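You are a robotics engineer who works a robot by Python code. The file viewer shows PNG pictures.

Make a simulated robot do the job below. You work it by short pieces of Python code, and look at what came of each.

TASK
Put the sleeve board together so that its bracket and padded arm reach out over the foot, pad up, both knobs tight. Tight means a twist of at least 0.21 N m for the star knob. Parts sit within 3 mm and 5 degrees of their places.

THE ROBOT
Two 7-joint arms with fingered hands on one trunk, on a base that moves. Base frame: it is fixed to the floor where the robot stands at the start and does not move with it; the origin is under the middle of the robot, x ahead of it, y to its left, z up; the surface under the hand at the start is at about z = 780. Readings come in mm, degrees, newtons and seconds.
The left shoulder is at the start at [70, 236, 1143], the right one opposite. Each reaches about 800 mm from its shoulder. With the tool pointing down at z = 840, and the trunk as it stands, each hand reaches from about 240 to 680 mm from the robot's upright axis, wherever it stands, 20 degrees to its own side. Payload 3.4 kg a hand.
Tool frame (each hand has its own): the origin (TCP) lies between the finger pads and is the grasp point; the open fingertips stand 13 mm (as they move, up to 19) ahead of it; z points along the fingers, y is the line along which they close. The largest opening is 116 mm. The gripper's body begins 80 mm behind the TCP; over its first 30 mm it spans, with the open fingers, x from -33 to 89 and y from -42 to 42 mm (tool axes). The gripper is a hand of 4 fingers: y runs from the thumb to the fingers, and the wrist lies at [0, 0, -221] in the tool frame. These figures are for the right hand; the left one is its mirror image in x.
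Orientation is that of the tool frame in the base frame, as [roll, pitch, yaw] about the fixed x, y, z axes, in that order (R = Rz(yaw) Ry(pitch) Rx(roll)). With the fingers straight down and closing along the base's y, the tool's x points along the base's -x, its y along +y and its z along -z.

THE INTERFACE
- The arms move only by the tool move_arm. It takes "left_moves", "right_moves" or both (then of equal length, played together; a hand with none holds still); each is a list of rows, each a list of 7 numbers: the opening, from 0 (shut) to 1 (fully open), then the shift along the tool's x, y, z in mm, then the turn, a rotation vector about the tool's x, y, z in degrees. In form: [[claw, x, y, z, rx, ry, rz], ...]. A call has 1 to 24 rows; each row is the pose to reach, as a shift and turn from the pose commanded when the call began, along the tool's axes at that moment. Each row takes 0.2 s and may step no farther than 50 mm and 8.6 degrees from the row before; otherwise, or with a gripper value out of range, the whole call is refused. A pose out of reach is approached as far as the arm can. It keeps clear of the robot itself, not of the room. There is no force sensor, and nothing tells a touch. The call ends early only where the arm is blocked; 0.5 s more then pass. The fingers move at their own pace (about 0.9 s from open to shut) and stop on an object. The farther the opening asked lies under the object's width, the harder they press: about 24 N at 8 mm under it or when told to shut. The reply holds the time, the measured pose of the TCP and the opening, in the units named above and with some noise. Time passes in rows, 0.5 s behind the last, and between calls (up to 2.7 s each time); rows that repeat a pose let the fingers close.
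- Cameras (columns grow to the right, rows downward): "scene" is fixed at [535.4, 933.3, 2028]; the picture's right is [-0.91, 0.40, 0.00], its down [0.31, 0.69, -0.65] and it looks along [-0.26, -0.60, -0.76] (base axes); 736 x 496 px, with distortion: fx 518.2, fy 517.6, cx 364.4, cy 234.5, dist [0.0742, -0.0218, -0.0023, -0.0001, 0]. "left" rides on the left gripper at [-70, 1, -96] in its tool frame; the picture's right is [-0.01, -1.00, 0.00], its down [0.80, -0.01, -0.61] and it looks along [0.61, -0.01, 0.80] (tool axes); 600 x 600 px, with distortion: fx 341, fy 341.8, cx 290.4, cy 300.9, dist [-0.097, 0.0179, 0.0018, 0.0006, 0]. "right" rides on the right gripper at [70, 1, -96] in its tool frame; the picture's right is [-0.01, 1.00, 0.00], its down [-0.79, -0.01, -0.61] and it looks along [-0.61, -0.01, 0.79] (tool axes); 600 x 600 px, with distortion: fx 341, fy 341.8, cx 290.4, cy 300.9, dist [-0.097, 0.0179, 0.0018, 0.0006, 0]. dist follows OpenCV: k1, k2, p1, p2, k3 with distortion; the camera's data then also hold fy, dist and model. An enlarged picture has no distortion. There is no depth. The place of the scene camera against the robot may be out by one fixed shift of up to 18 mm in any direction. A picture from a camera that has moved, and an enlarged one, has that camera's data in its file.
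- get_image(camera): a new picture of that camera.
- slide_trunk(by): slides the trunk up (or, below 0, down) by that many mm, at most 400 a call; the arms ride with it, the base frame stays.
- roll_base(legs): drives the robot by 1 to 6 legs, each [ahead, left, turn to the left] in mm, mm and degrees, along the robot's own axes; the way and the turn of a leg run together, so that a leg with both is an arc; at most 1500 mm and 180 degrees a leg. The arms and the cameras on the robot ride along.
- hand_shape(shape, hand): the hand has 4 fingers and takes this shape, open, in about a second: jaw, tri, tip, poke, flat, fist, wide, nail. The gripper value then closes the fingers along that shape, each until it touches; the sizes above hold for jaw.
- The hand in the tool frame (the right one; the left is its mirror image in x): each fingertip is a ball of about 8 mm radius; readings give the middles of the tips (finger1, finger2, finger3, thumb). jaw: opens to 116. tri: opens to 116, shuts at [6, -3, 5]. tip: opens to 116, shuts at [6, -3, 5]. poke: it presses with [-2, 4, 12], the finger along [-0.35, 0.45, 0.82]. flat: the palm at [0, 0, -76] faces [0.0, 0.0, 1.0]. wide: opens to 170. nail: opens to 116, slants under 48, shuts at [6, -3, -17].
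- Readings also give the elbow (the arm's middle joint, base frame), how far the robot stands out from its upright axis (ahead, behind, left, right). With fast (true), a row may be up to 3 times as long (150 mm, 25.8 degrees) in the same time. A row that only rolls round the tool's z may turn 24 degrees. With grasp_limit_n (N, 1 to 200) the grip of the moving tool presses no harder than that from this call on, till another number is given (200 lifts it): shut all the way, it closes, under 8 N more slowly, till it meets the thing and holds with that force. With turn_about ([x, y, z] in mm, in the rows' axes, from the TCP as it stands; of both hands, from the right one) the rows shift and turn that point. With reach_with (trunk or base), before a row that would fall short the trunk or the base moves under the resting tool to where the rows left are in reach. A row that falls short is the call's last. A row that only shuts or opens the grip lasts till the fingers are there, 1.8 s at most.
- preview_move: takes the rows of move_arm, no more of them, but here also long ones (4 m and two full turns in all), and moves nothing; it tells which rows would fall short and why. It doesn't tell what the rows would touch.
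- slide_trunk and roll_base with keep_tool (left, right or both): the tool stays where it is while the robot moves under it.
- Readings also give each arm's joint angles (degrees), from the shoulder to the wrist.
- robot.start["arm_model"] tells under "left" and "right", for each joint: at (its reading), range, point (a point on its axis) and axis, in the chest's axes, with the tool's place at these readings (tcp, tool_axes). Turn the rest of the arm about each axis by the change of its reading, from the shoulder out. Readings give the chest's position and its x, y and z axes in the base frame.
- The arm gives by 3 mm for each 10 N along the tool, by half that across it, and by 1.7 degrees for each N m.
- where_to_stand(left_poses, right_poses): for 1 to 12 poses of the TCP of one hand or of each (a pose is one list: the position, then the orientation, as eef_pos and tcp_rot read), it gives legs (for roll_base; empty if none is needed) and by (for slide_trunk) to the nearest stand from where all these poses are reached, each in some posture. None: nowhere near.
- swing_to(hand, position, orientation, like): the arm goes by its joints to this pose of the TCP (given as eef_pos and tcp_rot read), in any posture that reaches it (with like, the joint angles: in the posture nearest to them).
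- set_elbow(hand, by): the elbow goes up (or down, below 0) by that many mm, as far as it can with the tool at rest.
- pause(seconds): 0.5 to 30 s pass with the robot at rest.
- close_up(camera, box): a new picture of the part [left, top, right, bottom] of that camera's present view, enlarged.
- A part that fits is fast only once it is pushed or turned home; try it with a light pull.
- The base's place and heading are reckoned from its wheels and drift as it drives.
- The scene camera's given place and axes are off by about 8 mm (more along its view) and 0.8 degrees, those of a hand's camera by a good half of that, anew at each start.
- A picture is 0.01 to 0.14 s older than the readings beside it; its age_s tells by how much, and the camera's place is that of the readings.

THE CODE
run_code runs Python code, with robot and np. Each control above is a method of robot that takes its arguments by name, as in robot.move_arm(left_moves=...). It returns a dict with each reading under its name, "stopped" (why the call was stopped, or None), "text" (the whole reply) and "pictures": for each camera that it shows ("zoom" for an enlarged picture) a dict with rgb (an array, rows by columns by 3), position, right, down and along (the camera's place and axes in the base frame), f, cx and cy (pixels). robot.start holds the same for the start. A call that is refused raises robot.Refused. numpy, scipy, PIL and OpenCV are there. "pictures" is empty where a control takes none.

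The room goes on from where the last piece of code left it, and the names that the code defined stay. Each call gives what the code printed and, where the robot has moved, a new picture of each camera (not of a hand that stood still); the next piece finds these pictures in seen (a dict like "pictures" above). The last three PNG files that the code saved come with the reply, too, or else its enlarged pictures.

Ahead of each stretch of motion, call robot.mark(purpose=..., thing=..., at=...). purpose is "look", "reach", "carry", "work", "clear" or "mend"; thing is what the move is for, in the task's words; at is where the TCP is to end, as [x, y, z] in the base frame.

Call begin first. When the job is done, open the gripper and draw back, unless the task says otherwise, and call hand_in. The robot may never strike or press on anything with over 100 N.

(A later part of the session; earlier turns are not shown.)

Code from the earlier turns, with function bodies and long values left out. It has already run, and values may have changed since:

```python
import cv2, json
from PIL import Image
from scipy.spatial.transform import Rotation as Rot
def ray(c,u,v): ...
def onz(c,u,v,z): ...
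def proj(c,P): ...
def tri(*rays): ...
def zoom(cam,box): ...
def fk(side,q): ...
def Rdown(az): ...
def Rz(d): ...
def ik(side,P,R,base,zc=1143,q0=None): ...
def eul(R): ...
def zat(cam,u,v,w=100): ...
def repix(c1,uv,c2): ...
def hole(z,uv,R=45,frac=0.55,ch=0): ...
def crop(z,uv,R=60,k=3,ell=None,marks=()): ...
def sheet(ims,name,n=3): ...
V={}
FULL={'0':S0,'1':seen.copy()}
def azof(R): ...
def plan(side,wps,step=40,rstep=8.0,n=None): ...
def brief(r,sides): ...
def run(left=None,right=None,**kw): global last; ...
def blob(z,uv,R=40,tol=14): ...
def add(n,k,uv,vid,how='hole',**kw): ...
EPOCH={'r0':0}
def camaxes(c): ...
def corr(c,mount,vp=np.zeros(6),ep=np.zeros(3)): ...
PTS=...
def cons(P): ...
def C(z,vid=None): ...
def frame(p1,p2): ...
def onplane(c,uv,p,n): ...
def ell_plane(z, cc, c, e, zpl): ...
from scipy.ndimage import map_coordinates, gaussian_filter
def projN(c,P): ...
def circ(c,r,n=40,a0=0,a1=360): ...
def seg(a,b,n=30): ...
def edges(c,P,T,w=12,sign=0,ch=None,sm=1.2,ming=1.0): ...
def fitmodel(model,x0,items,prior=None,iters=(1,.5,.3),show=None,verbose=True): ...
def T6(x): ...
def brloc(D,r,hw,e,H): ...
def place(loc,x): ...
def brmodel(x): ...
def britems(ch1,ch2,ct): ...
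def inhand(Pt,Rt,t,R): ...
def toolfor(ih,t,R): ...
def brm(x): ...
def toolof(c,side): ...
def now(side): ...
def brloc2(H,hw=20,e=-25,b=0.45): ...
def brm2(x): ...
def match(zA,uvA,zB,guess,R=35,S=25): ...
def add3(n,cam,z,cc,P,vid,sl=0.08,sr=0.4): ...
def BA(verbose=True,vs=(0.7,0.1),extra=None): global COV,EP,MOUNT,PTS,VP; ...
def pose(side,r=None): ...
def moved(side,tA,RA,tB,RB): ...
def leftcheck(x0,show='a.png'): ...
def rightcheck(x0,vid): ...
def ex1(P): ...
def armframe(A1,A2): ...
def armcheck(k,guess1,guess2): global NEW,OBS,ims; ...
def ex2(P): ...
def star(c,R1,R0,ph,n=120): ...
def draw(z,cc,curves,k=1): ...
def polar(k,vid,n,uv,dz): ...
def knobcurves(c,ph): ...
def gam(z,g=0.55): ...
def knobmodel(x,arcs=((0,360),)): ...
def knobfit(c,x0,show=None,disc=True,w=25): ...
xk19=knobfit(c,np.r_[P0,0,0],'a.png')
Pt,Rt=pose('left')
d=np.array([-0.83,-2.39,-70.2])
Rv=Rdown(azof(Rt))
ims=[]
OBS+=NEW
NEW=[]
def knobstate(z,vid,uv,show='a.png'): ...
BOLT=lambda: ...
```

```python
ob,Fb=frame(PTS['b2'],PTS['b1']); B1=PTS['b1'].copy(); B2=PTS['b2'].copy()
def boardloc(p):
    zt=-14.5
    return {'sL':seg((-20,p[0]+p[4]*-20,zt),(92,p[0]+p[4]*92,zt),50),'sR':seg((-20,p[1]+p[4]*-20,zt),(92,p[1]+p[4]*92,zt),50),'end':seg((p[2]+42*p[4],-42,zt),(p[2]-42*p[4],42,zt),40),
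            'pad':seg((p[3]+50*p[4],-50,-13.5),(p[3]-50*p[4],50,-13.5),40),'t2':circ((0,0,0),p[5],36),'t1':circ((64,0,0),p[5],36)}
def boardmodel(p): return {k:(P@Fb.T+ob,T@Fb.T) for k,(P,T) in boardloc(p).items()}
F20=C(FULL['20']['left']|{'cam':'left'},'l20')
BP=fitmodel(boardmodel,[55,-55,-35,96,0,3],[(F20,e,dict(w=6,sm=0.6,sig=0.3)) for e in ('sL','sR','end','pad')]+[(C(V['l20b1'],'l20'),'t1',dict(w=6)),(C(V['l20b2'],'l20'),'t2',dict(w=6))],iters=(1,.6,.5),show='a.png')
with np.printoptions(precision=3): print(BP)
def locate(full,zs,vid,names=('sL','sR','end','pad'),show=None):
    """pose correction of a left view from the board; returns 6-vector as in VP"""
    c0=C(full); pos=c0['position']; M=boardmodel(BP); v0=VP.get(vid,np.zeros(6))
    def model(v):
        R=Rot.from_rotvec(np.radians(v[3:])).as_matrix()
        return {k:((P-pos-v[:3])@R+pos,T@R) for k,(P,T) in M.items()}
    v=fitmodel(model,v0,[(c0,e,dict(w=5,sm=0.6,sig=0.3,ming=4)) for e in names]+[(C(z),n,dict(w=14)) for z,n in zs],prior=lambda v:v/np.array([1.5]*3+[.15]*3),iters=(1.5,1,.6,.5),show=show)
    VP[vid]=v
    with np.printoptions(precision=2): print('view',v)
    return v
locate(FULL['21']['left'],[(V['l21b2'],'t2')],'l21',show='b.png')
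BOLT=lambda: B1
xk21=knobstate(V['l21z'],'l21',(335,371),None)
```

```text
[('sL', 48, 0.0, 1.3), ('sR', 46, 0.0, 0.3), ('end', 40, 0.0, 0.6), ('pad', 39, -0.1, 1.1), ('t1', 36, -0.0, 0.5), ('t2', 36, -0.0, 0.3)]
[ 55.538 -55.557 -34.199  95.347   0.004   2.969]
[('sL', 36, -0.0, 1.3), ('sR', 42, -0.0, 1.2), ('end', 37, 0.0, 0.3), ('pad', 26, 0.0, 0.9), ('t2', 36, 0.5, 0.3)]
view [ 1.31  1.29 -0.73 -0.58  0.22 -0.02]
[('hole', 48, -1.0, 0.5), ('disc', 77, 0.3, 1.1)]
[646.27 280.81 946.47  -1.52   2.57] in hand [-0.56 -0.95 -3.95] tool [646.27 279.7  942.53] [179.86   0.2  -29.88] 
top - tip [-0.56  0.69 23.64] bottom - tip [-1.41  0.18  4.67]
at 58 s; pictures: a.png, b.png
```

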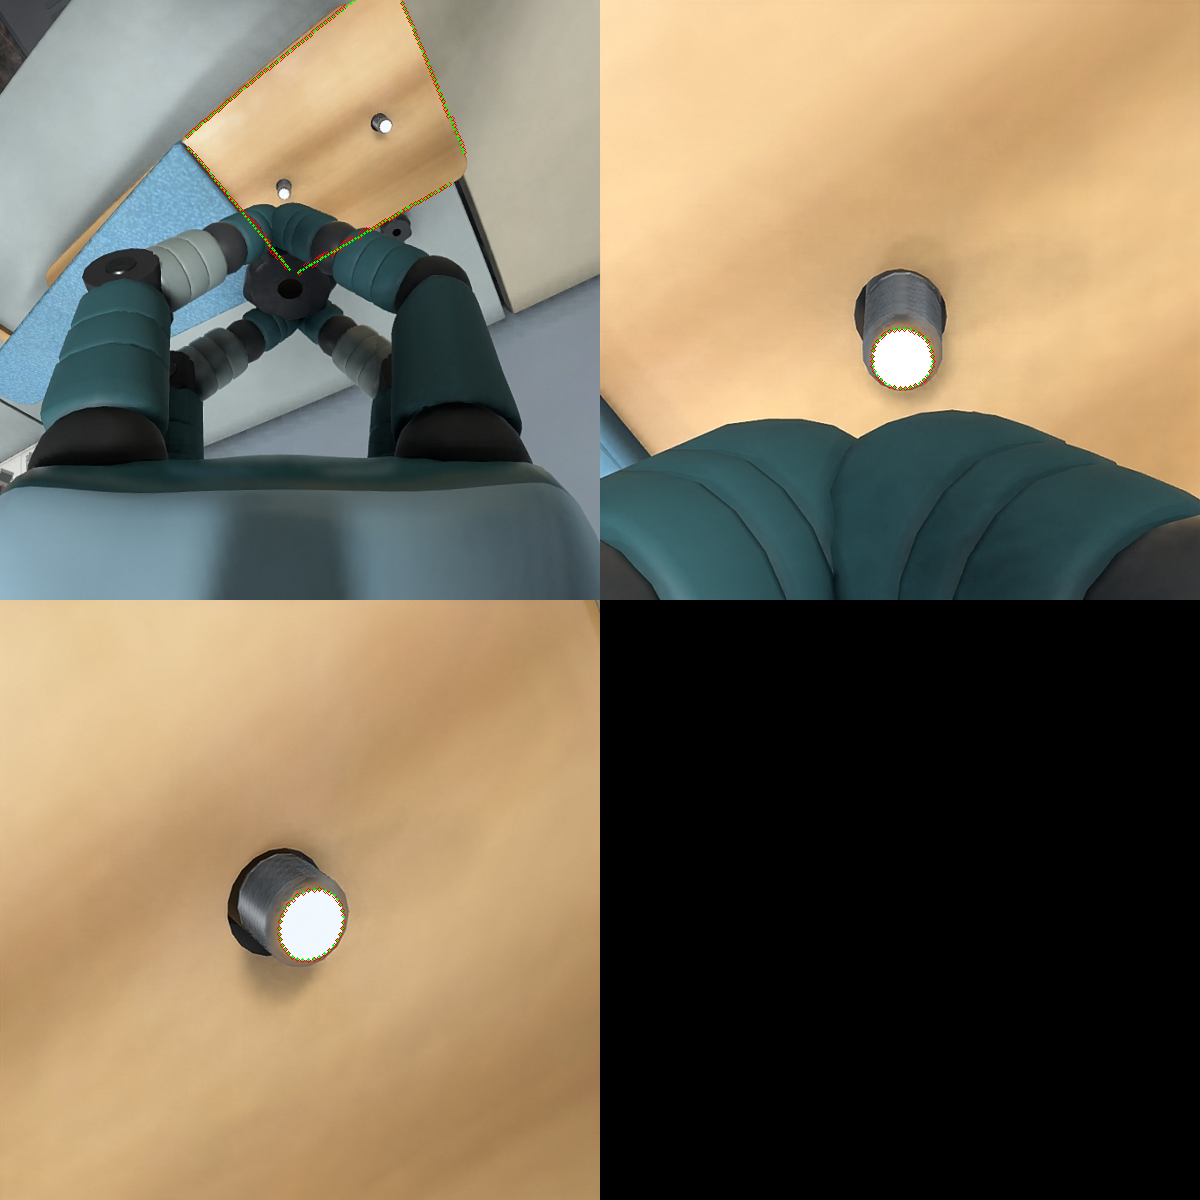

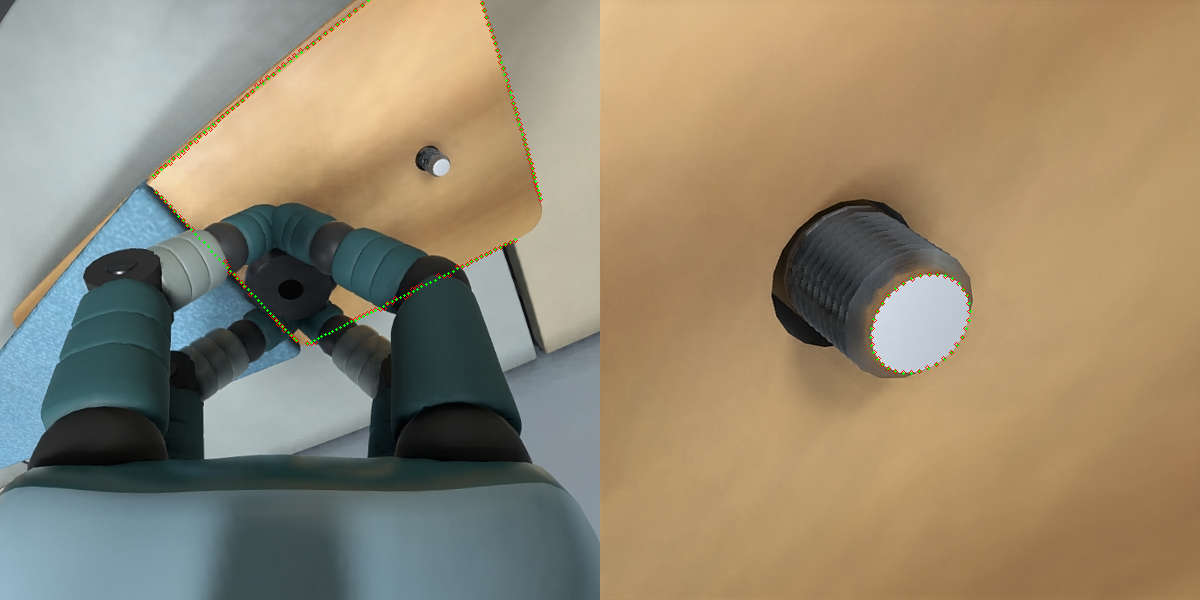

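```python
Pt,Rt=pose('left')
run(left=plan('left',[(Pt+[1.5,0,-1.5],None,0),(Pt+[1.5,0,-8],None,0,2.2)]))
```

```text
t 59.6 stopped None base [220.4, 49.1, -8.0] chest [221.3, 47.9, 1135.9]
left [644.8, 278.9, 935.0] [179.9, 0.0, -29.9] az -29.90 open 6.2 q [98.4, 75.7, -94.7, 123.8, -86.4, 91.6, 115.9] tips [[-19.1, 5.8, 1.6], [19.9, 1.3, 0.1], [18.7, -9.5, 4.3], [-20.2, -1.9, -0.6]]
["left joints allow a turn about the tool's z of: [280.0, -50.0]"]
at 60 s; pictures: scene, left
```

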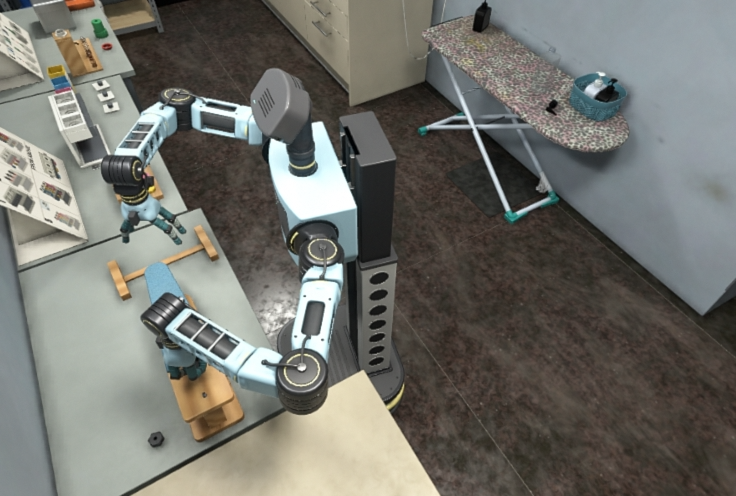

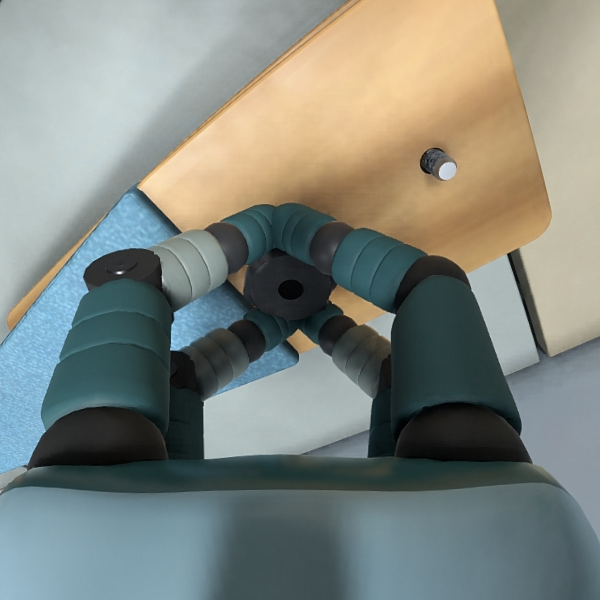

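```python
_edges=edges
def woodmask(c):
    if '_wm' not in c:
        hsv=cv2.cvtColor(cv2.GaussianBlur(c['rgb'],(0,0),0.8),cv2.COLOR_RGB2HSV)
        wood=((hsv[...,0]>8)&(hsv[...,0]<24)&(hsv[...,1]>75)&(hsv[...,2]>70)).astype(np.uint8)
        fing=np.zeros_like(wood)
        cv2.fillPoly(fing,[np.array([(0,600),(0,470),(20,440),(20,280),(90,225),(190,195),(380,195),(470,235),(540,300),(560,440),(600,470),(600,600)])],1)
        c['_wm']=cv2.dilate(wood,np.ones((9,9),np.uint8))&(1-fing)
    return c['_wm']
def edges(c,P,T,mask=False,**kw):
    I,E,N=_edges(c,P,T,**kw)
    if mask and len(I):
        m=woodmask(c)[np.round(E[:,1]).astype(int),np.round(E[:,0]).astype(int)]>0; I,E,N=I[m],E[m],N[m]
    return I,E,N
BP=fitmodel(boardmodel,BP,[(F20,e,dict(w=4,sm=0.6,sig=0.3,mask=True)) for e in ('sL','sR','end','pad')]+[(C(V['l20b1'],'l20'),'t1',dict(w=6)),(C(V['l20b2'],'l20'),'t2',dict(w=6))],iters=(1,.6,.5))
with np.printoptions(precision=3): print(BP)
def locate(full,zs,vid,names=('sL','sR','end','pad'),show=None,sr=.06):
    c0=C(full); pos=c0['position']; M=boardmodel(BP); v0=np.zeros(6)
    def model(v):
        R=Rot.from_rotvec(np.radians(v[3:])).as_matrix()
        return {k:((P-pos-v[:3])@R+pos,T@R) for k,(P,T) in M.items()}
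    v=fitmodel(model,v0,[(c0,e,dict(w=5,sm=0.6,sig=0.6,ming=4,mask=True)) for e in names]+[(C(z),n,dict(w=20)) for z,n in zs],prior=lambda v:np.repeat(v/np.array([1.5]*3+[sr]*3),3)/1.7,iters=(1.5,1,.6,.3),show=show)
    VP[vid]=v
    with np.printoptions(precision=2): print('view',v)
    return v
NV=[22]
def look(other='t2',show='a.png',uv=None):
    vid='l%d'%NV[0]; NV[0]+=1; EPOCH[vid]=2
    full=robot.get_image(camera='left')['pictures']['left']; full['cam']='left'; V[vid]=full
    V[vid+'z']=zat('left',285,278,100); zs=[]
    if other:
        p=proj(C(full),B2 if other=='t2' else B1)
        if 15<p[0]<585 and 15<p[1]<205: V[vid+'t']=zat('left',*p); zs=[(V[vid+'t'],other)]
    locate(full,zs,vid,show='b.png')
    z=V[vid+'z']
    if uv is None:
        g=cv2.GaussianBlur(z['rgb'].astype(np.float32).mean(2),(0,0),3)
        k=np.zeros((201,201),np.float32); cv2.ellipse(k,(100,100),(95,80),0,0,360,1,-1); k2=np.zeros_like(k); cv2.ellipse(k2,(100,100),(72,59),0,0,360,1,-1); k=(k-k2)/(k-k2).sum()-k2/k2.sum()
        s=cv2.filter2D(np.log(g+5),-1,k)[230:470,200:420]; j=np.unravel_index(np.argmax(s),s.shape); uv=(j[1]+200,j[0]+230)
    return knobstate(z,vid,uv,show)
locate(FULL['21']['left'],[(V['l21b2'],'t2')],'l21'); xk21=knobstate(V['l21z'],'l21',(335,371),None)
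xk22=look()
```

```text
[('sL', 12, -0.1, 0.3), ('sR', 46, -0.0, 0.3), ('end', 40, 0.0, 0.5), ('pad', 11, -0.0, 0.0), ('t1', 36, -0.0, 0.5), ('t2', 36, -0.0, 0.3)]
[ 55.805 -55.644 -34.253  95.307   0.006   2.969]
[('sL', 6, 0.4, 0.4), ('sR', 42, 0.0, 1.1), ('end', 37, 0.2, 0.3), ('pad', 2, 0.4, 0.1), ('t2', 36, 0.5, 0.3)]
view [ 0.87  0.87 -0.86 -0.41  0.02 -0.01]
[('hole', 48, -1.0, 0.5), ('disc', 78, 0.3, 1.2)]
[646.17 280.69 946.41  -1.33   2.34] in hand [-0.41 -1.38 -4.02] tool [645.82 279.28 942.39] [179.86   0.2  -29.88] 
top - tip [-0.66  0.56 23.58] bottom - tip [-1.43  0.12  4.6 ]
[('sL', 6, 0.3, 0.1), ('sR', 40, 0.2, 1.1), ('end', 36, 0.2, 0.2), ('pad', 2, -0.1, 0.0), ('t2', 36, 0.5, 0.3)]
view [ 1.3   0.9  -2.04 -0.64  0.03 -0.04]
[('hole', 48, -1.2, 0.4), ('disc', 72, 0.3, 1.2)]
[647.51 281.02 939.19  -1.36   2.13] in hand [-0.17 -1.01 -4.14] tool [647.15 280.06 935.04] [179.95   0.09 -29.79] 
top - tip [ 0.68  0.89 16.36] bottom - tip [-0.02  0.44 -2.62]
at 60 s; pictures: b.png, a.png
```

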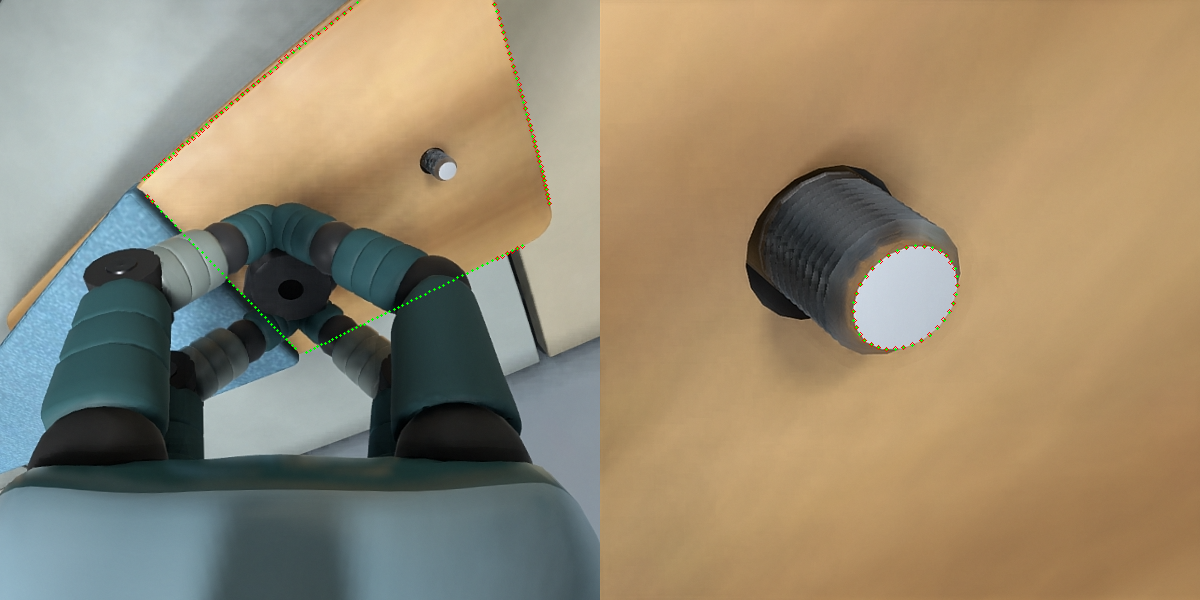

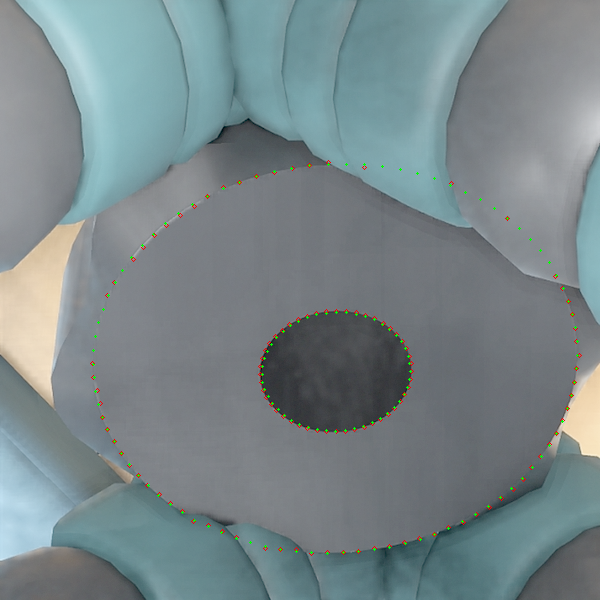

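```python
Pt,Rt=pose('left')
robot.mark(purpose="work", thing="star knob", at=[float(B1[0]),float(B1[1]),925.])
run(left=plan('left',[(Pt+[0,-0.2,-3],None,0,1.5)]))
```

```text
t 60.5 stopped None base [220.4, 49.1, -8.0] chest [221.2, 47.8, 1135.9]
left [645.8, 279.0, 932.4] [179.9, 0.0, -29.9] az -29.90 open 6.0 q [98.0, 75.7, -94.9, 123.6, -86.8, 91.2, 115.8] tips [[-19.1, 7.3, 1.9], [19.9, 1.3, 0.1], [18.7, -9.5, 4.3], [-20.2, -1.9, -0.6]]
["left joints allow a turn about the tool's z of: [280.0, -50.0]"]
at 61 s; pictures: scene, left
```

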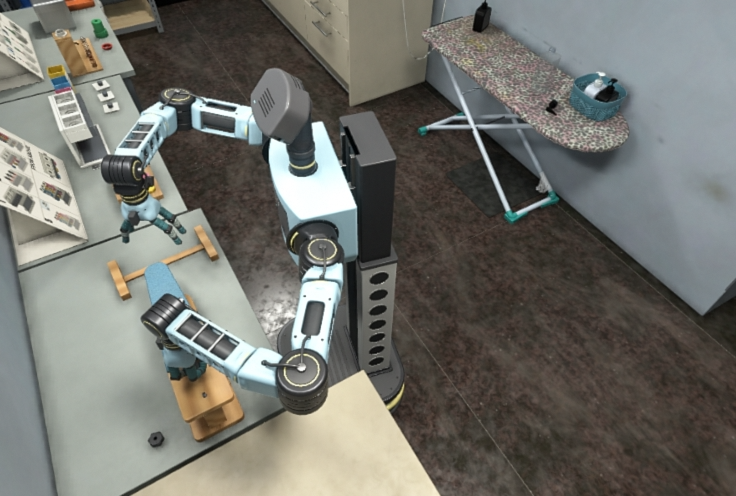

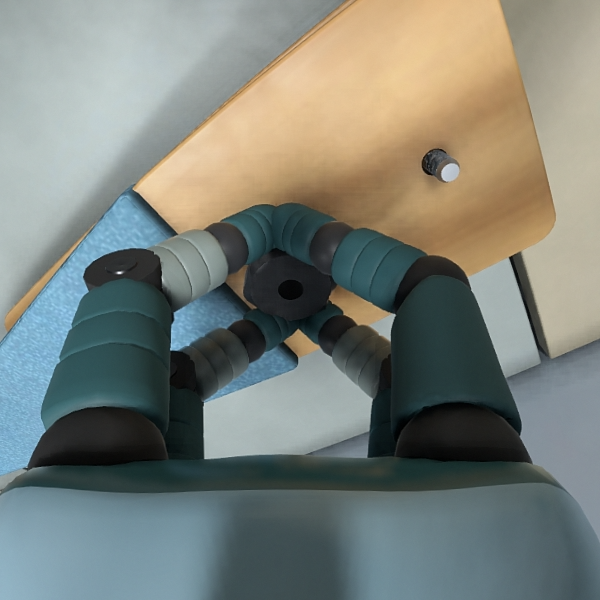

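```python
xk23=look()
```

```text
[('sL', 6, 0.3, 0.2), ('sR', 40, 0.2, 0.7), ('end', 35, 0.3, 0.2), ('pad', 2, -0.2, 0.1), ('t2', 36, 0.5, 0.4)]
view [ 1.22  1.17 -1.29 -0.57  0.03  0.02]
[('hole', 48, -1.3, 0.4), ('disc', 73, 0.2, 1.1)]
[648.19 281.14 936.09  -1.28   2.28] in hand [-0.22 -1.15 -4.09] tool [647.8  280.03 931.99] [179.88   0.1  -29.78] 
top - tip [ 1.37  1.01 13.26] bottom - tip [ 0.61  0.59 -5.72]
at 61 s; pictures: b.png, a.png
```

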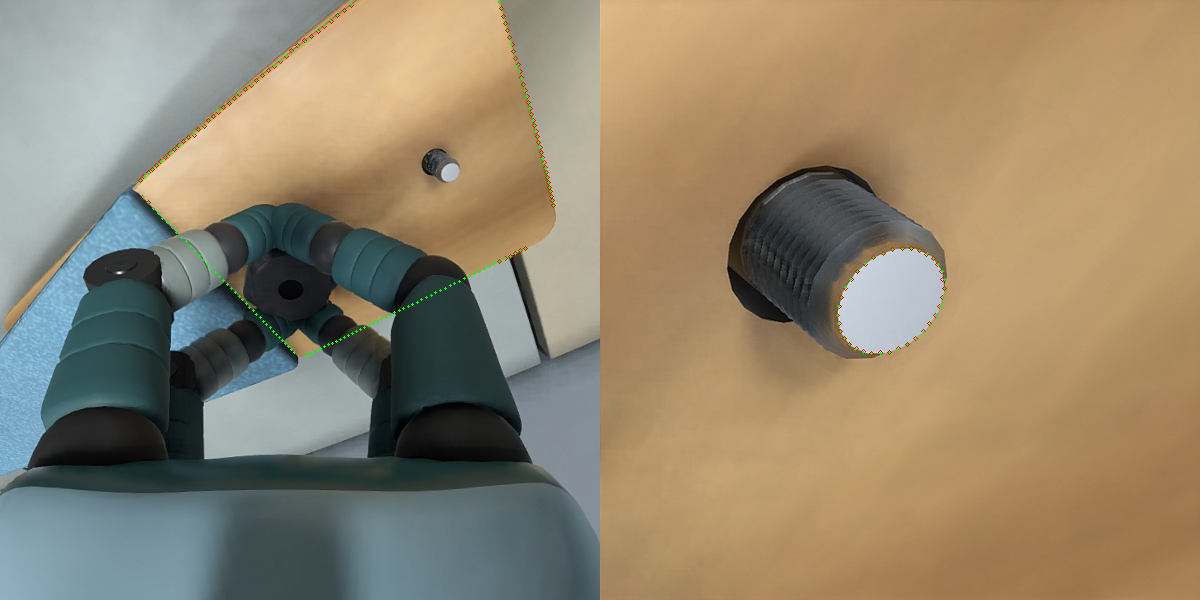

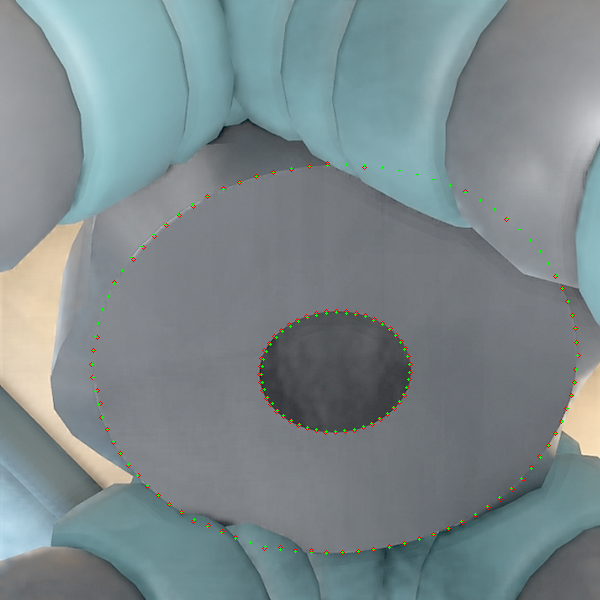

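```python
Pt,Rt=pose('left')
run(left=plan('left',[(Pt+[-0.4,-0.3,-3],None,0,1.6)]))
```

```text
t 61.3 stopped None base [220.4, 49.1, -8.0] chest [221.4, 47.8, 1135.9]
left [645.5, 277.1, 929.9] [179.9, -0.3, -30.0] az -30.00 open 4.6 q [97.7, 75.9, -95.0, 124.0, -87.3, 90.6, 116.0] tips [[-18.9, 6.0, 1.5], [20.2, 0.5, -0.4], [18.7, -9.5, 4.3], [-19.9, -0.4, -1.3]]
["left joints allow a turn about the tool's z of: [280.0, -50.0]"]
at 61 s; pictures: scene
```

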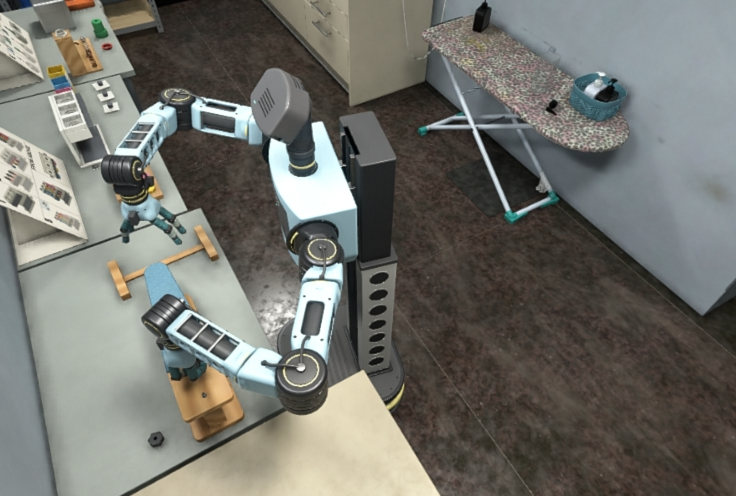

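```python
xk24=look()
```

```text
[('sL', 6, 0.4, 0.2), ('sR', 39, 0.0, 0.6), ('end', 35, 0.2, 0.3), ('pad', 2, -1.2, 0.0), ('t2', 36, 0.5, 0.4)]
view [ 0.61  1.79 -0.83 -0.7   0.    0.02]
[('hole', 48, -1.1, 0.3), ('disc', 78, 0.2, 1.3)]
[647.29 280.41 933.96  -1.25   0.25] in hand [-0.38 -1.35 -4.9 ] tool [646.96 279.04 929.06] [179.93  -0.24 -29.89] 
top - tip [ 0.46  0.28 11.14] bottom - tip [ 0.38 -0.13 -7.86]
at 61 s; pictures: b.png, a.png
```

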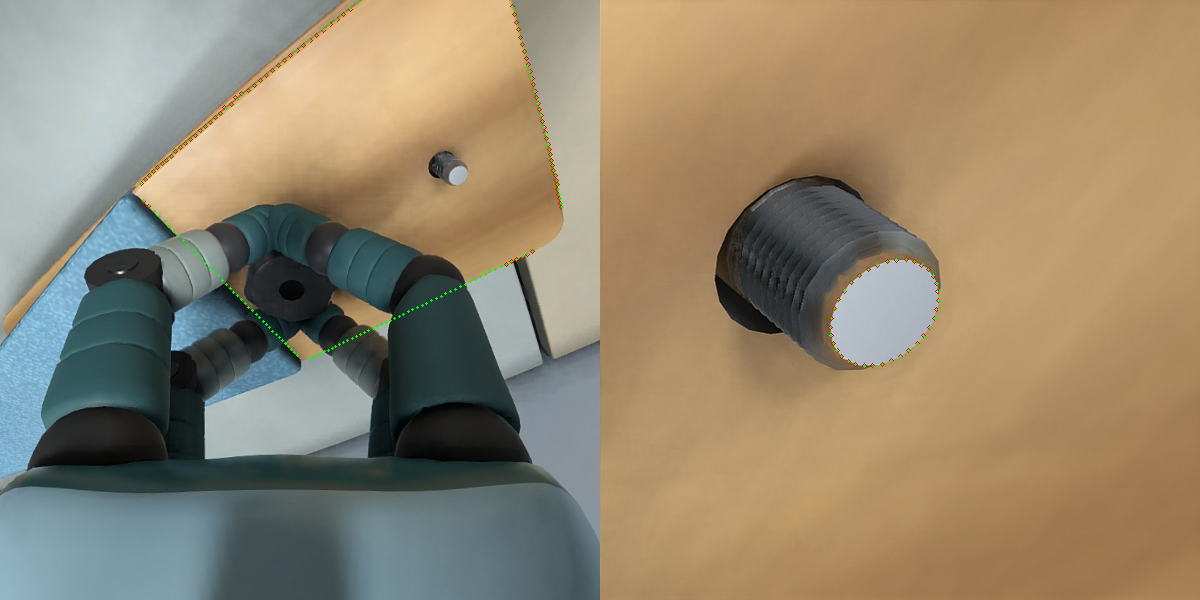

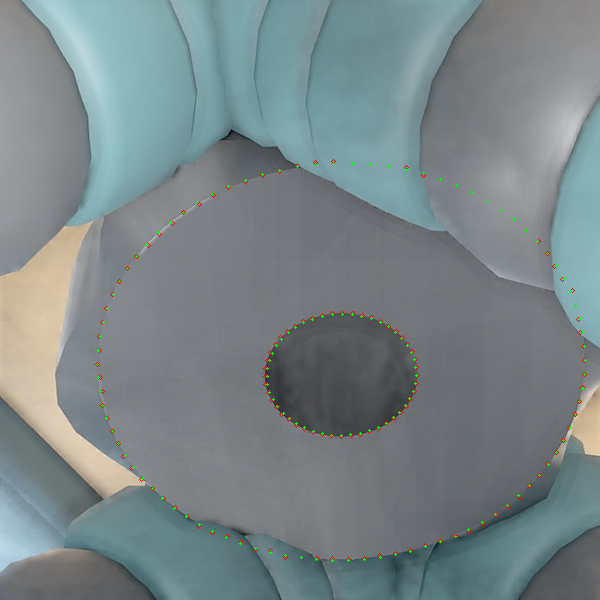

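```python
def stroke(total,n,feed,claw=0.0,about=(0,0)):
    rows=[]; a=np.array([about[0],about[1],0.])
    for i in range(1,n+1):
        th=total*i/n; s=a-Rz(th)@a
        rows.append([claw,float(s[0]),float(s[1]),feed*i/n,0,0,th])
    return rows
for rows,kw in ((stroke(270,14,0.95,about=(-.5,-2)),{}),(stroke(270,14,0.95),dict(turn_about=[-.5,-2,0])),(stroke(270,14,0.95),{}),(stroke(270,14,0),{})):
    try: print(robot.preview_move(left_moves=rows,**kw)['text'])
    except Exception as e: print('ERR',e)
```

```text
every row is in reach
left fingertips at the last pose, as now bent (base frame): [[643.0, 260.0, 926.0], [657.0, 296.0, 929.0], [649.0, 300.0, 925.0], [637.0, 262.0, 929.0]]
every row is in reach
left fingertips at the last pose, as now bent (base frame): [[643.0, 260.0, 926.0], [657.0, 296.0, 929.0], [649.0, 300.0, 925.0], [637.0, 262.0, 929.0]]
every row is in reach
left fingertips at the last pose, as now bent (base frame): [[641.0, 259.0, 926.0], [654.0, 294.0, 929.0], [647.0, 299.0, 925.0], [635.0, 261.0, 929.0]]
every row is in reach
left fingertips at the last pose, as now bent (base frame): [[641.0, 259.0, 927.0], [654.0, 294.0, 929.0], [647.0, 299.0, 925.0], [635.0, 261.0, 930.0]]
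at 61 s; pictures: scene
```

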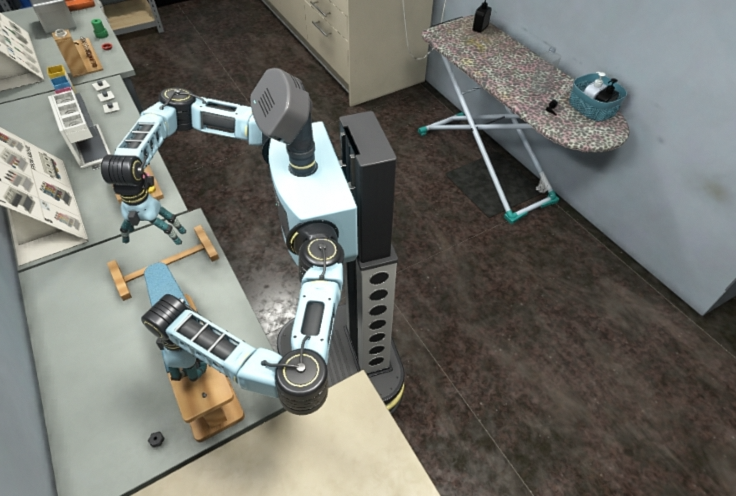

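```python
try:
    run(left=stroke(270,15,0.95),turn_about=[-.5,-2,0])
except robot.Refused as e:
    print('refused',e)
```

```text
t 64.9 stopped None base [220.4, 49.1, -8.0] chest [220.6, 46.8, 1148.0]
left [647.3, 278.8, 928.5] [-179.6, -0.3, 60.1] az 60.10 open 2.8 q [88.9, 75.3, -88.1, 123.2, -90.1, 91.2, -154.1] tips [[-18.7, 7.1, 3.3], [20.2, 0.5, -0.4], [19.3, -8.8, 4.6], [-20.1, 0.1, 0.5]]
["left joints allow a turn about the tool's z of: [10.0, -320.0]"]
at 65 s; pictures: scene, left
```

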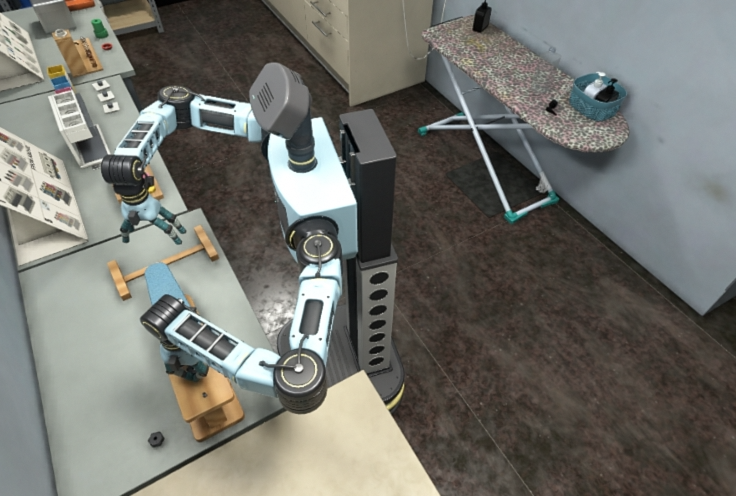

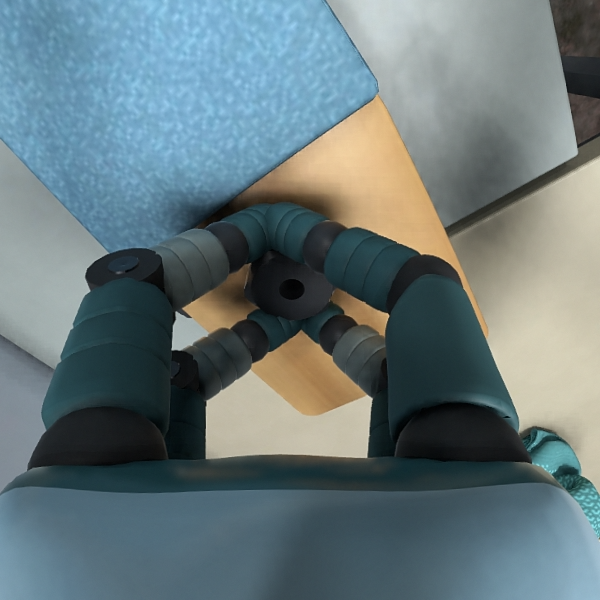

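```python
V['s25']=zat('scene',195,385,123); V['l25z']=zat('left',285,278,100); V['r25']=zat('right',430,455)
print('board shift px',match(V['s20'],(420,308),V['s25'],(420,308),R=25),match(V['s20'],(318,468),V['s25'],(318,468),R=25),match(V['s20'],(655,440),V['s25'],(655,440),R=25))
Image.fromarray(gam(V['s25'],0.7)).save('c.png'); Image.fromarray(gam(V['r25'],0.7)).save('d.png')
NV[0]=25
x=knobstate(V['l25z'],'l25',(345,372))
```

```text
board shift px (array([421.4, 307.6]), 0.8588896989822388) (array([319.2, 467.3]), 0.9936988949775696) (array([656.4, 439.3]), 0.9797883629798889)
[('hole', 48, -1.0, 0.4), ('disc', 74, 0.4, 1.2)]
[645.39 279.87 932.91  -0.04  -0.27] in hand [-1.21 -2.31 -4.39] tool [647.98 279.81 928.51] [-179.6    -0.33   60.17] 
top - tip [-1.43 -0.25 10.08] bottom - tip [-1.34 -0.26 -8.92]
at 65 s; pictures: c.png, d.png, a.png
```

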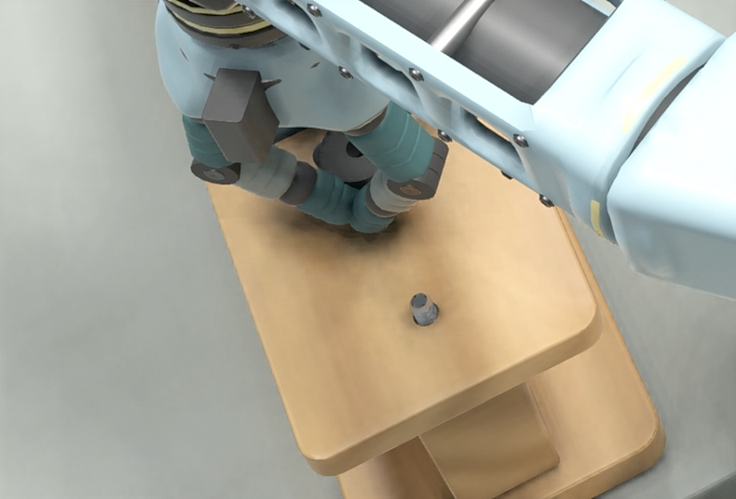

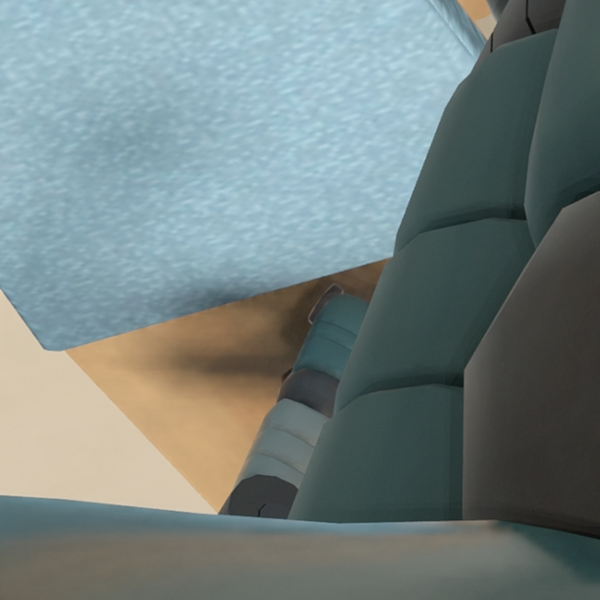

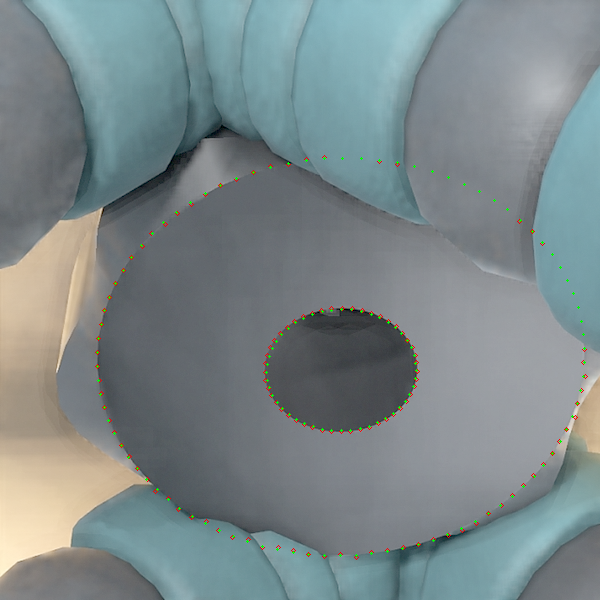

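```python
def rewind(total,off,dz,claw=0.27,claw2=0.21,lift=11,n=13):
    """open, lift, turn back by total, come down by dz (tool z) with the axis moved by off (tool x,y)"""
    rows=[[0.2,0,0,0,0,0,0],[claw,off[0]*.7,off[1]*.7,-lift*.7,0,0,0]]
    for i in range(1,n+1):
        rows.append([claw,off[0],off[1],-lift,0,0,-total*i/n])
    rows+=[[claw2,off[0],off[1],(dz-lift)/2,0,0,-total],[claw2,off[0],off[1],dz,0,0,-total]]
    return rows
run(left=rewind(300,(-1.0,-2.2),-1.4))
```

```text
Traceback (most recent call last):
  File "code76", line 9, in <module>
    run(left=rewind(300,(-1.0,-2.2),-1.4))
    ~~~^^^^^^^^^^^^^^^^^^^^^^^^^^^^^^^^^^^
  File "code9", line 35, in run
    last=robot.move_arm(**a,**kw)
Refused: row 3 steps farther than a row can; nothing moved
at 65 s; pictures: scene
```

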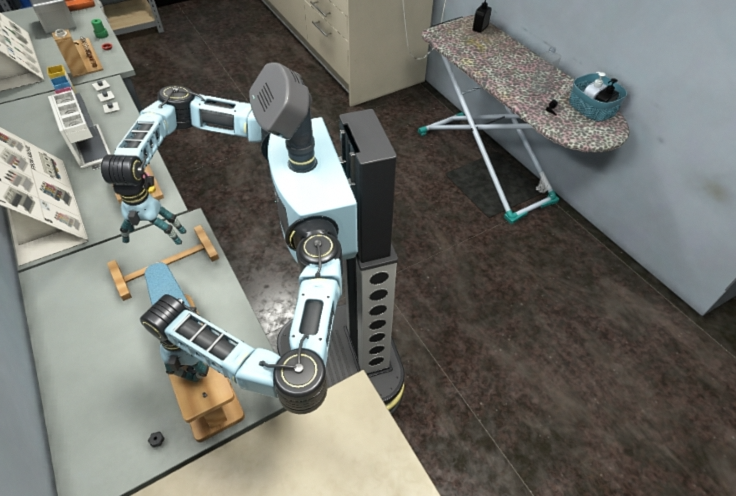

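```python
def rewind(total,off,dz,claw=0.27,claw2=0.21,lift=11):
    rows=[[0.2,0,0,0,0,0,0],[claw,off[0]*.7,off[1]*.7,-lift*.6,0,0,0],[claw,off[0],off[1],-lift,0,0,-8]]
    n=int(np.ceil((total-16)/23.8))
    for i in range(1,n+1):
        rows.append([claw,off[0],off[1],-lift,0,0,-8-(total-16)*i/n])
    rows+=[[claw2,off[0],off[1],dz*.3-lift*.7,0,0,-total],[claw2,off[0],off[1],dz,0,0,-total]]
    return rows
run(left=rewind(300,(-1.0,-2.2),-1.4))
```

```text
t 69.5 stopped None base [220.4, 49.1, -8.0] chest [221.1, 47.6, 1156.9]
left [646.2, 279.8, 930.8] [-179.9, 0.0, 0.0] az 0.00 open 23.1 q [83.4, 75.8, -83.4, 123.8, -91.4, 91.1, 145.7] tips [[-19.1, 19.8, 4.7], [18.9, 19.5, 4.5], [19.0, -19.3, 4.6], [-18.8, -19.7, 5.0]]
["left joints allow a turn about the tool's z of: [310.0, -20.0]"]
at 70 s; pictures: scene, left
```

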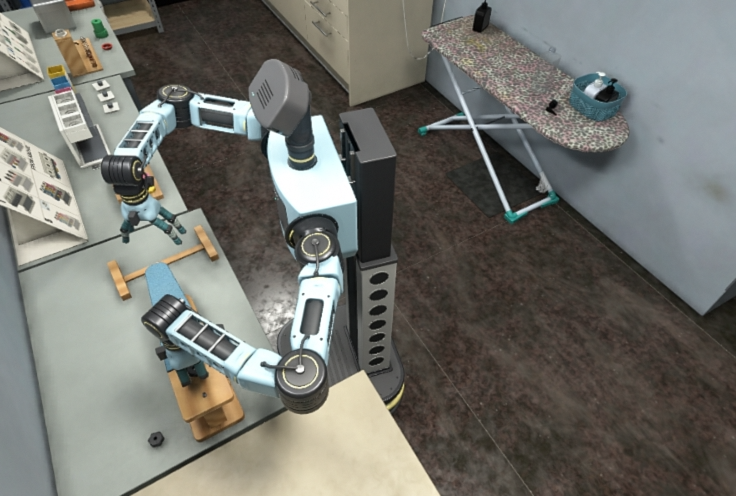

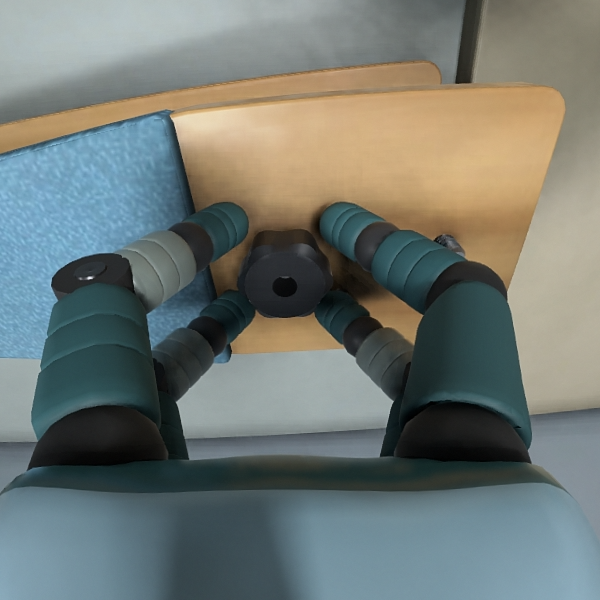

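```python
def findhole(z):
    g=cv2.GaussianBlur(z['rgb'].astype(np.float32).mean(2),(0,0),3)
    k=np.zeros((201,201),np.float32); cv2.ellipse(k,(100,100),(95,80),0,0,360,1,-1); k2=np.zeros_like(k); cv2.ellipse(k2,(100,100),(72,59),0,0,360,1,-1); k=(k-k2)/(k-k2).sum()-k2/k2.sum()
    s=cv2.filter2D(np.log(g+5),-1,k)[230:470,200:420]; j=np.unravel_index(np.argmax(s),s.shape); return (j[1]+200,j[0]+230)
def phase(c,x,show=None):
    """lobe direction (mod 60) from the star's top outline"""
    g=gaussian_filter(gam(c,0.5).astype(np.float32),(1.5,1.5,0)); gy,gx=np.gradient(g,axis=(0,1)); best=[]
    for ph in np.arange(0,60,0.5):
        s=0
        for dz in (2.2,13):
            uv=projN(c,star(x[:3]-[0,0,dz],17,14.8,ph,240)); t=np.roll(uv,-1,0)-np.roll(uv,1,0); t/=np.linalg.norm(t,axis=1)[:,None]
            ok=(uv>2).all(1)&(uv<597).all(1)
            m=np.sqrt(sum((map_coordinates(gx[...,k],uv[ok][:,::-1].T,order=1)*-t[ok,1]+map_coordinates(gy[...,k],uv[ok][:,::-1].T,order=1)*t[ok,0])**2 for k in range(3)))
            s+=np.minimum(m,4).sum()
        best.append(s)
    best=gaussian_filter(np.array(best),2,mode='wrap'); return float(np.argmax(best)*0.5)
LOG=[]
def peek(uv=None,w=120):
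    vid='l%d'%NV[0]; NV[0]+=1; EPOCH[vid]=2
    z=V[vid+'z']=zat('left',285,278,100); zw=V[vid+'w']=zat('left',285,272,w); s=V['s'+vid]=zat('scene',195,385,123)
    x=knobstate(z,vid,uv or findhole(z),None); c=C(zw,vid); ph=phase(c,x); Pt,Rt=toolof(z,'left')
    print('lobes at %.1f, against the hand %.1f'%(ph,(ph-azof(Rt))%60),'| board px',[match(V['s20'],p,s,p,R=25)[0]-p for p in ((318,468),(655,440))])
    cur=[(circ(x[:3],14,60)[0],(255,0,0)),(star(x[:3]-[0,0,2.2],17,14.8,ph),(0,255,0)),(star(x[:3]-[0,0,13],17,14.8,ph),(0,255,255))]
    cz=C(z,vid); uvh=proj(cz,x[:3]); hz=dict(z,rgb=gam(z,0.45)); 
    sheet([draw(zw,c,cur),crop(hz,uvh,100,3)],'a.png',2)
    LOG.append((vid,x,ph,Pt,Rt)); return x,Rt.T@(x[:3]-Pt)
NV[0]=26
x,ih=peek()
```

```text
[('hole', 48, -1.2, 0.6), ('disc', 90, 0.2, 0.8)]
[646.14 280.72 931.93   0.07   0.31] in hand [-1.21  0.09 -2.8 ] tool [647.35 280.81 929.12] [-179.9     0.15    0.03] 
top - tip [-0.68  0.59  9.1 ] bottom - tip [-0.79  0.61 -9.9 ]
lobes at 32.5, against the hand 32.5 | board px [array([-1.3, -1.4]), array([ 1.4, -0.7])]
at 70 s; pictures: a.png
```

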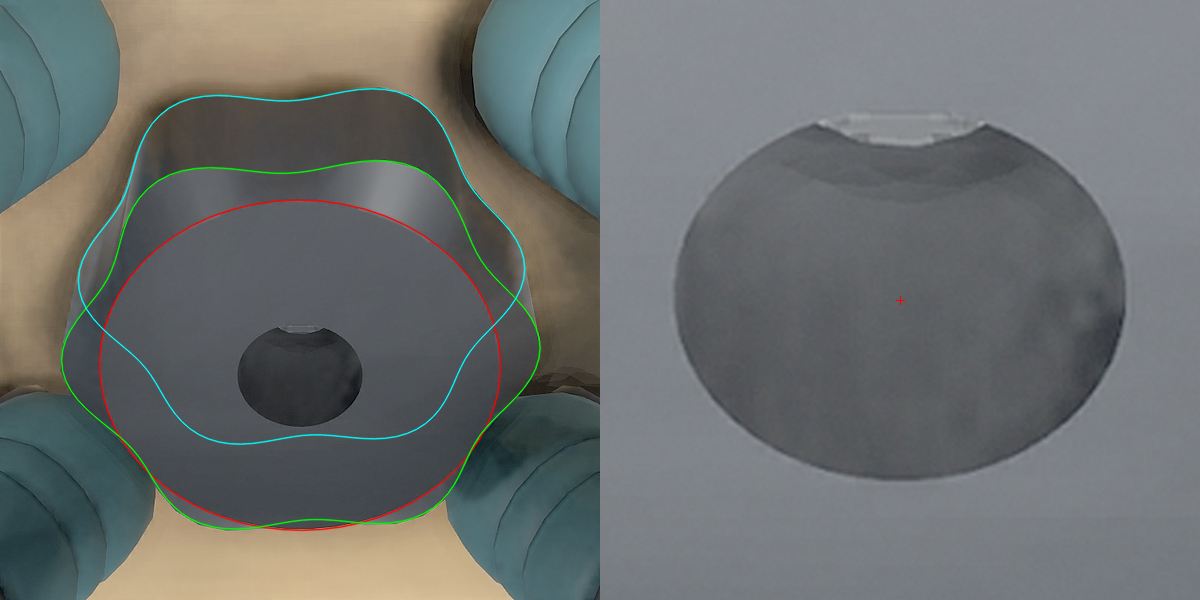

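```python
def gauge(vid,x,dv):
    """depth of the bolt tip under the knob's top, from its far edge dv px below the bore's centre"""
    c=C(V[vid+'z'],vid); uv=proj(c,x[:3])+[0,dv]; o,d=ray(c,*uv); h=d[:2]/np.linalg.norm(d[:2])
    s=((x[:2]-o[:2])@h+2.97)/np.linalg.norm(d[:2]); return x[2]-(o+d*s)[2]
print('depth',gauge('l26',x,-51.5))
c25=C(V['l25z'],'l25'); x25=knobfit(c25,np.r_[645.39,279.87,932.91,0,0]); print('l25 phase',(phase(c25,x25)-60.17)%60)
c24=C(V['l24z'],'l24'); print('l24 phase',(phase(c24,xk24)+29.9)%60); print('l19 phase',(phase(C(V['l19z']),xk19)-277.4)%60)
Rn=robot.get_image(camera='right')['pictures']['right']; R16=FULL['16']['right']
for p in ((250,235),(335,187),(388,462),(330,400),(160,205),(35,70)): print(p,match(R16,p,Rn,p,R=14,S=6))
V['s26tip']=zat('scene',175,300,123); Image.fromarray(V['s26tip']['rgb']).save('b.png'); Image.fromarray(V['sl26']['rgb']).save('c.png')
```

```text
depth 9.94290745155206
[('hole', 48, -1.0, 0.4), ('disc', 74, 0.4, 1.2)]
l25 phase 43.33
l24 phase 41.4
l19 phase 46.60000000000002
(250, 235) (array([251.9, 232.3]), 0.999592661857605)
(335, 187) (array([335.4, 187.2]), 1.0004984140396118)
(388, 462) (array([388.4, 462.1]), 0.9516162872314453)
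(330, 400) (array([331.3, 400.4]), 0.9490445852279663)
(160, 205) (array([160.1, 204.9]), 0.9976300001144409)
(35, 70) (array([34.9, 69.7]), 1.0008710622787476)
at 70 s; pictures: b.png, c.png
```

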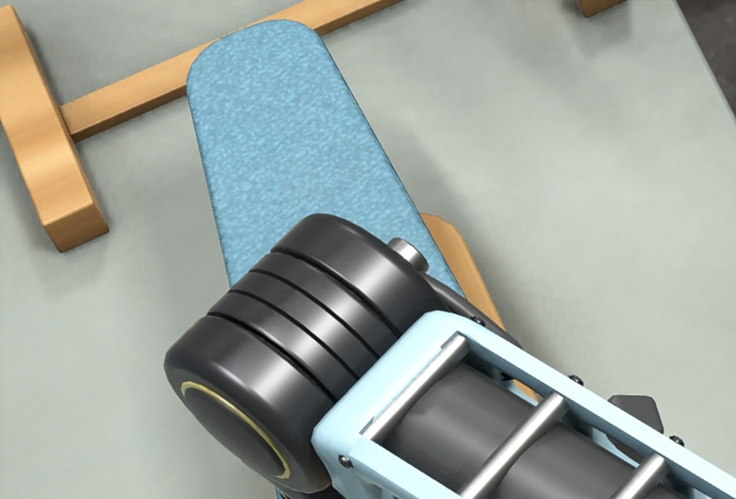

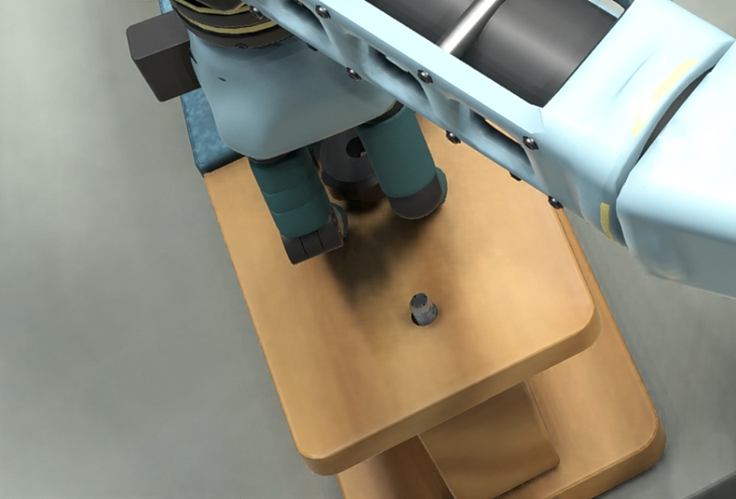

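```python
run(left=[[0.21,-0.9,0,0,0,0,0],[0.0,-0.9,0,0,0,0,0]])
```

```text
t 71.9 stopped None base [220.4, 49.1, -8.0] chest [221.9, 46.9, 1156.1]
left [645.1, 279.7, 928.4] [180.0, 0.0, -0.1] az -0.10 open 8.1 q [83.2, 76.1, -83.5, 124.2, -91.5, 90.8, 145.7] tips [[-19.7, 9.7, 4.3], [18.8, 9.1, 3.1], [18.3, -9.4, 3.7], [-19.8, -9.1, 2.3]]
["left joints allow a turn about the tool's z of: [310.0, -20.0]"]
at 72 s; pictures: scene, left
```

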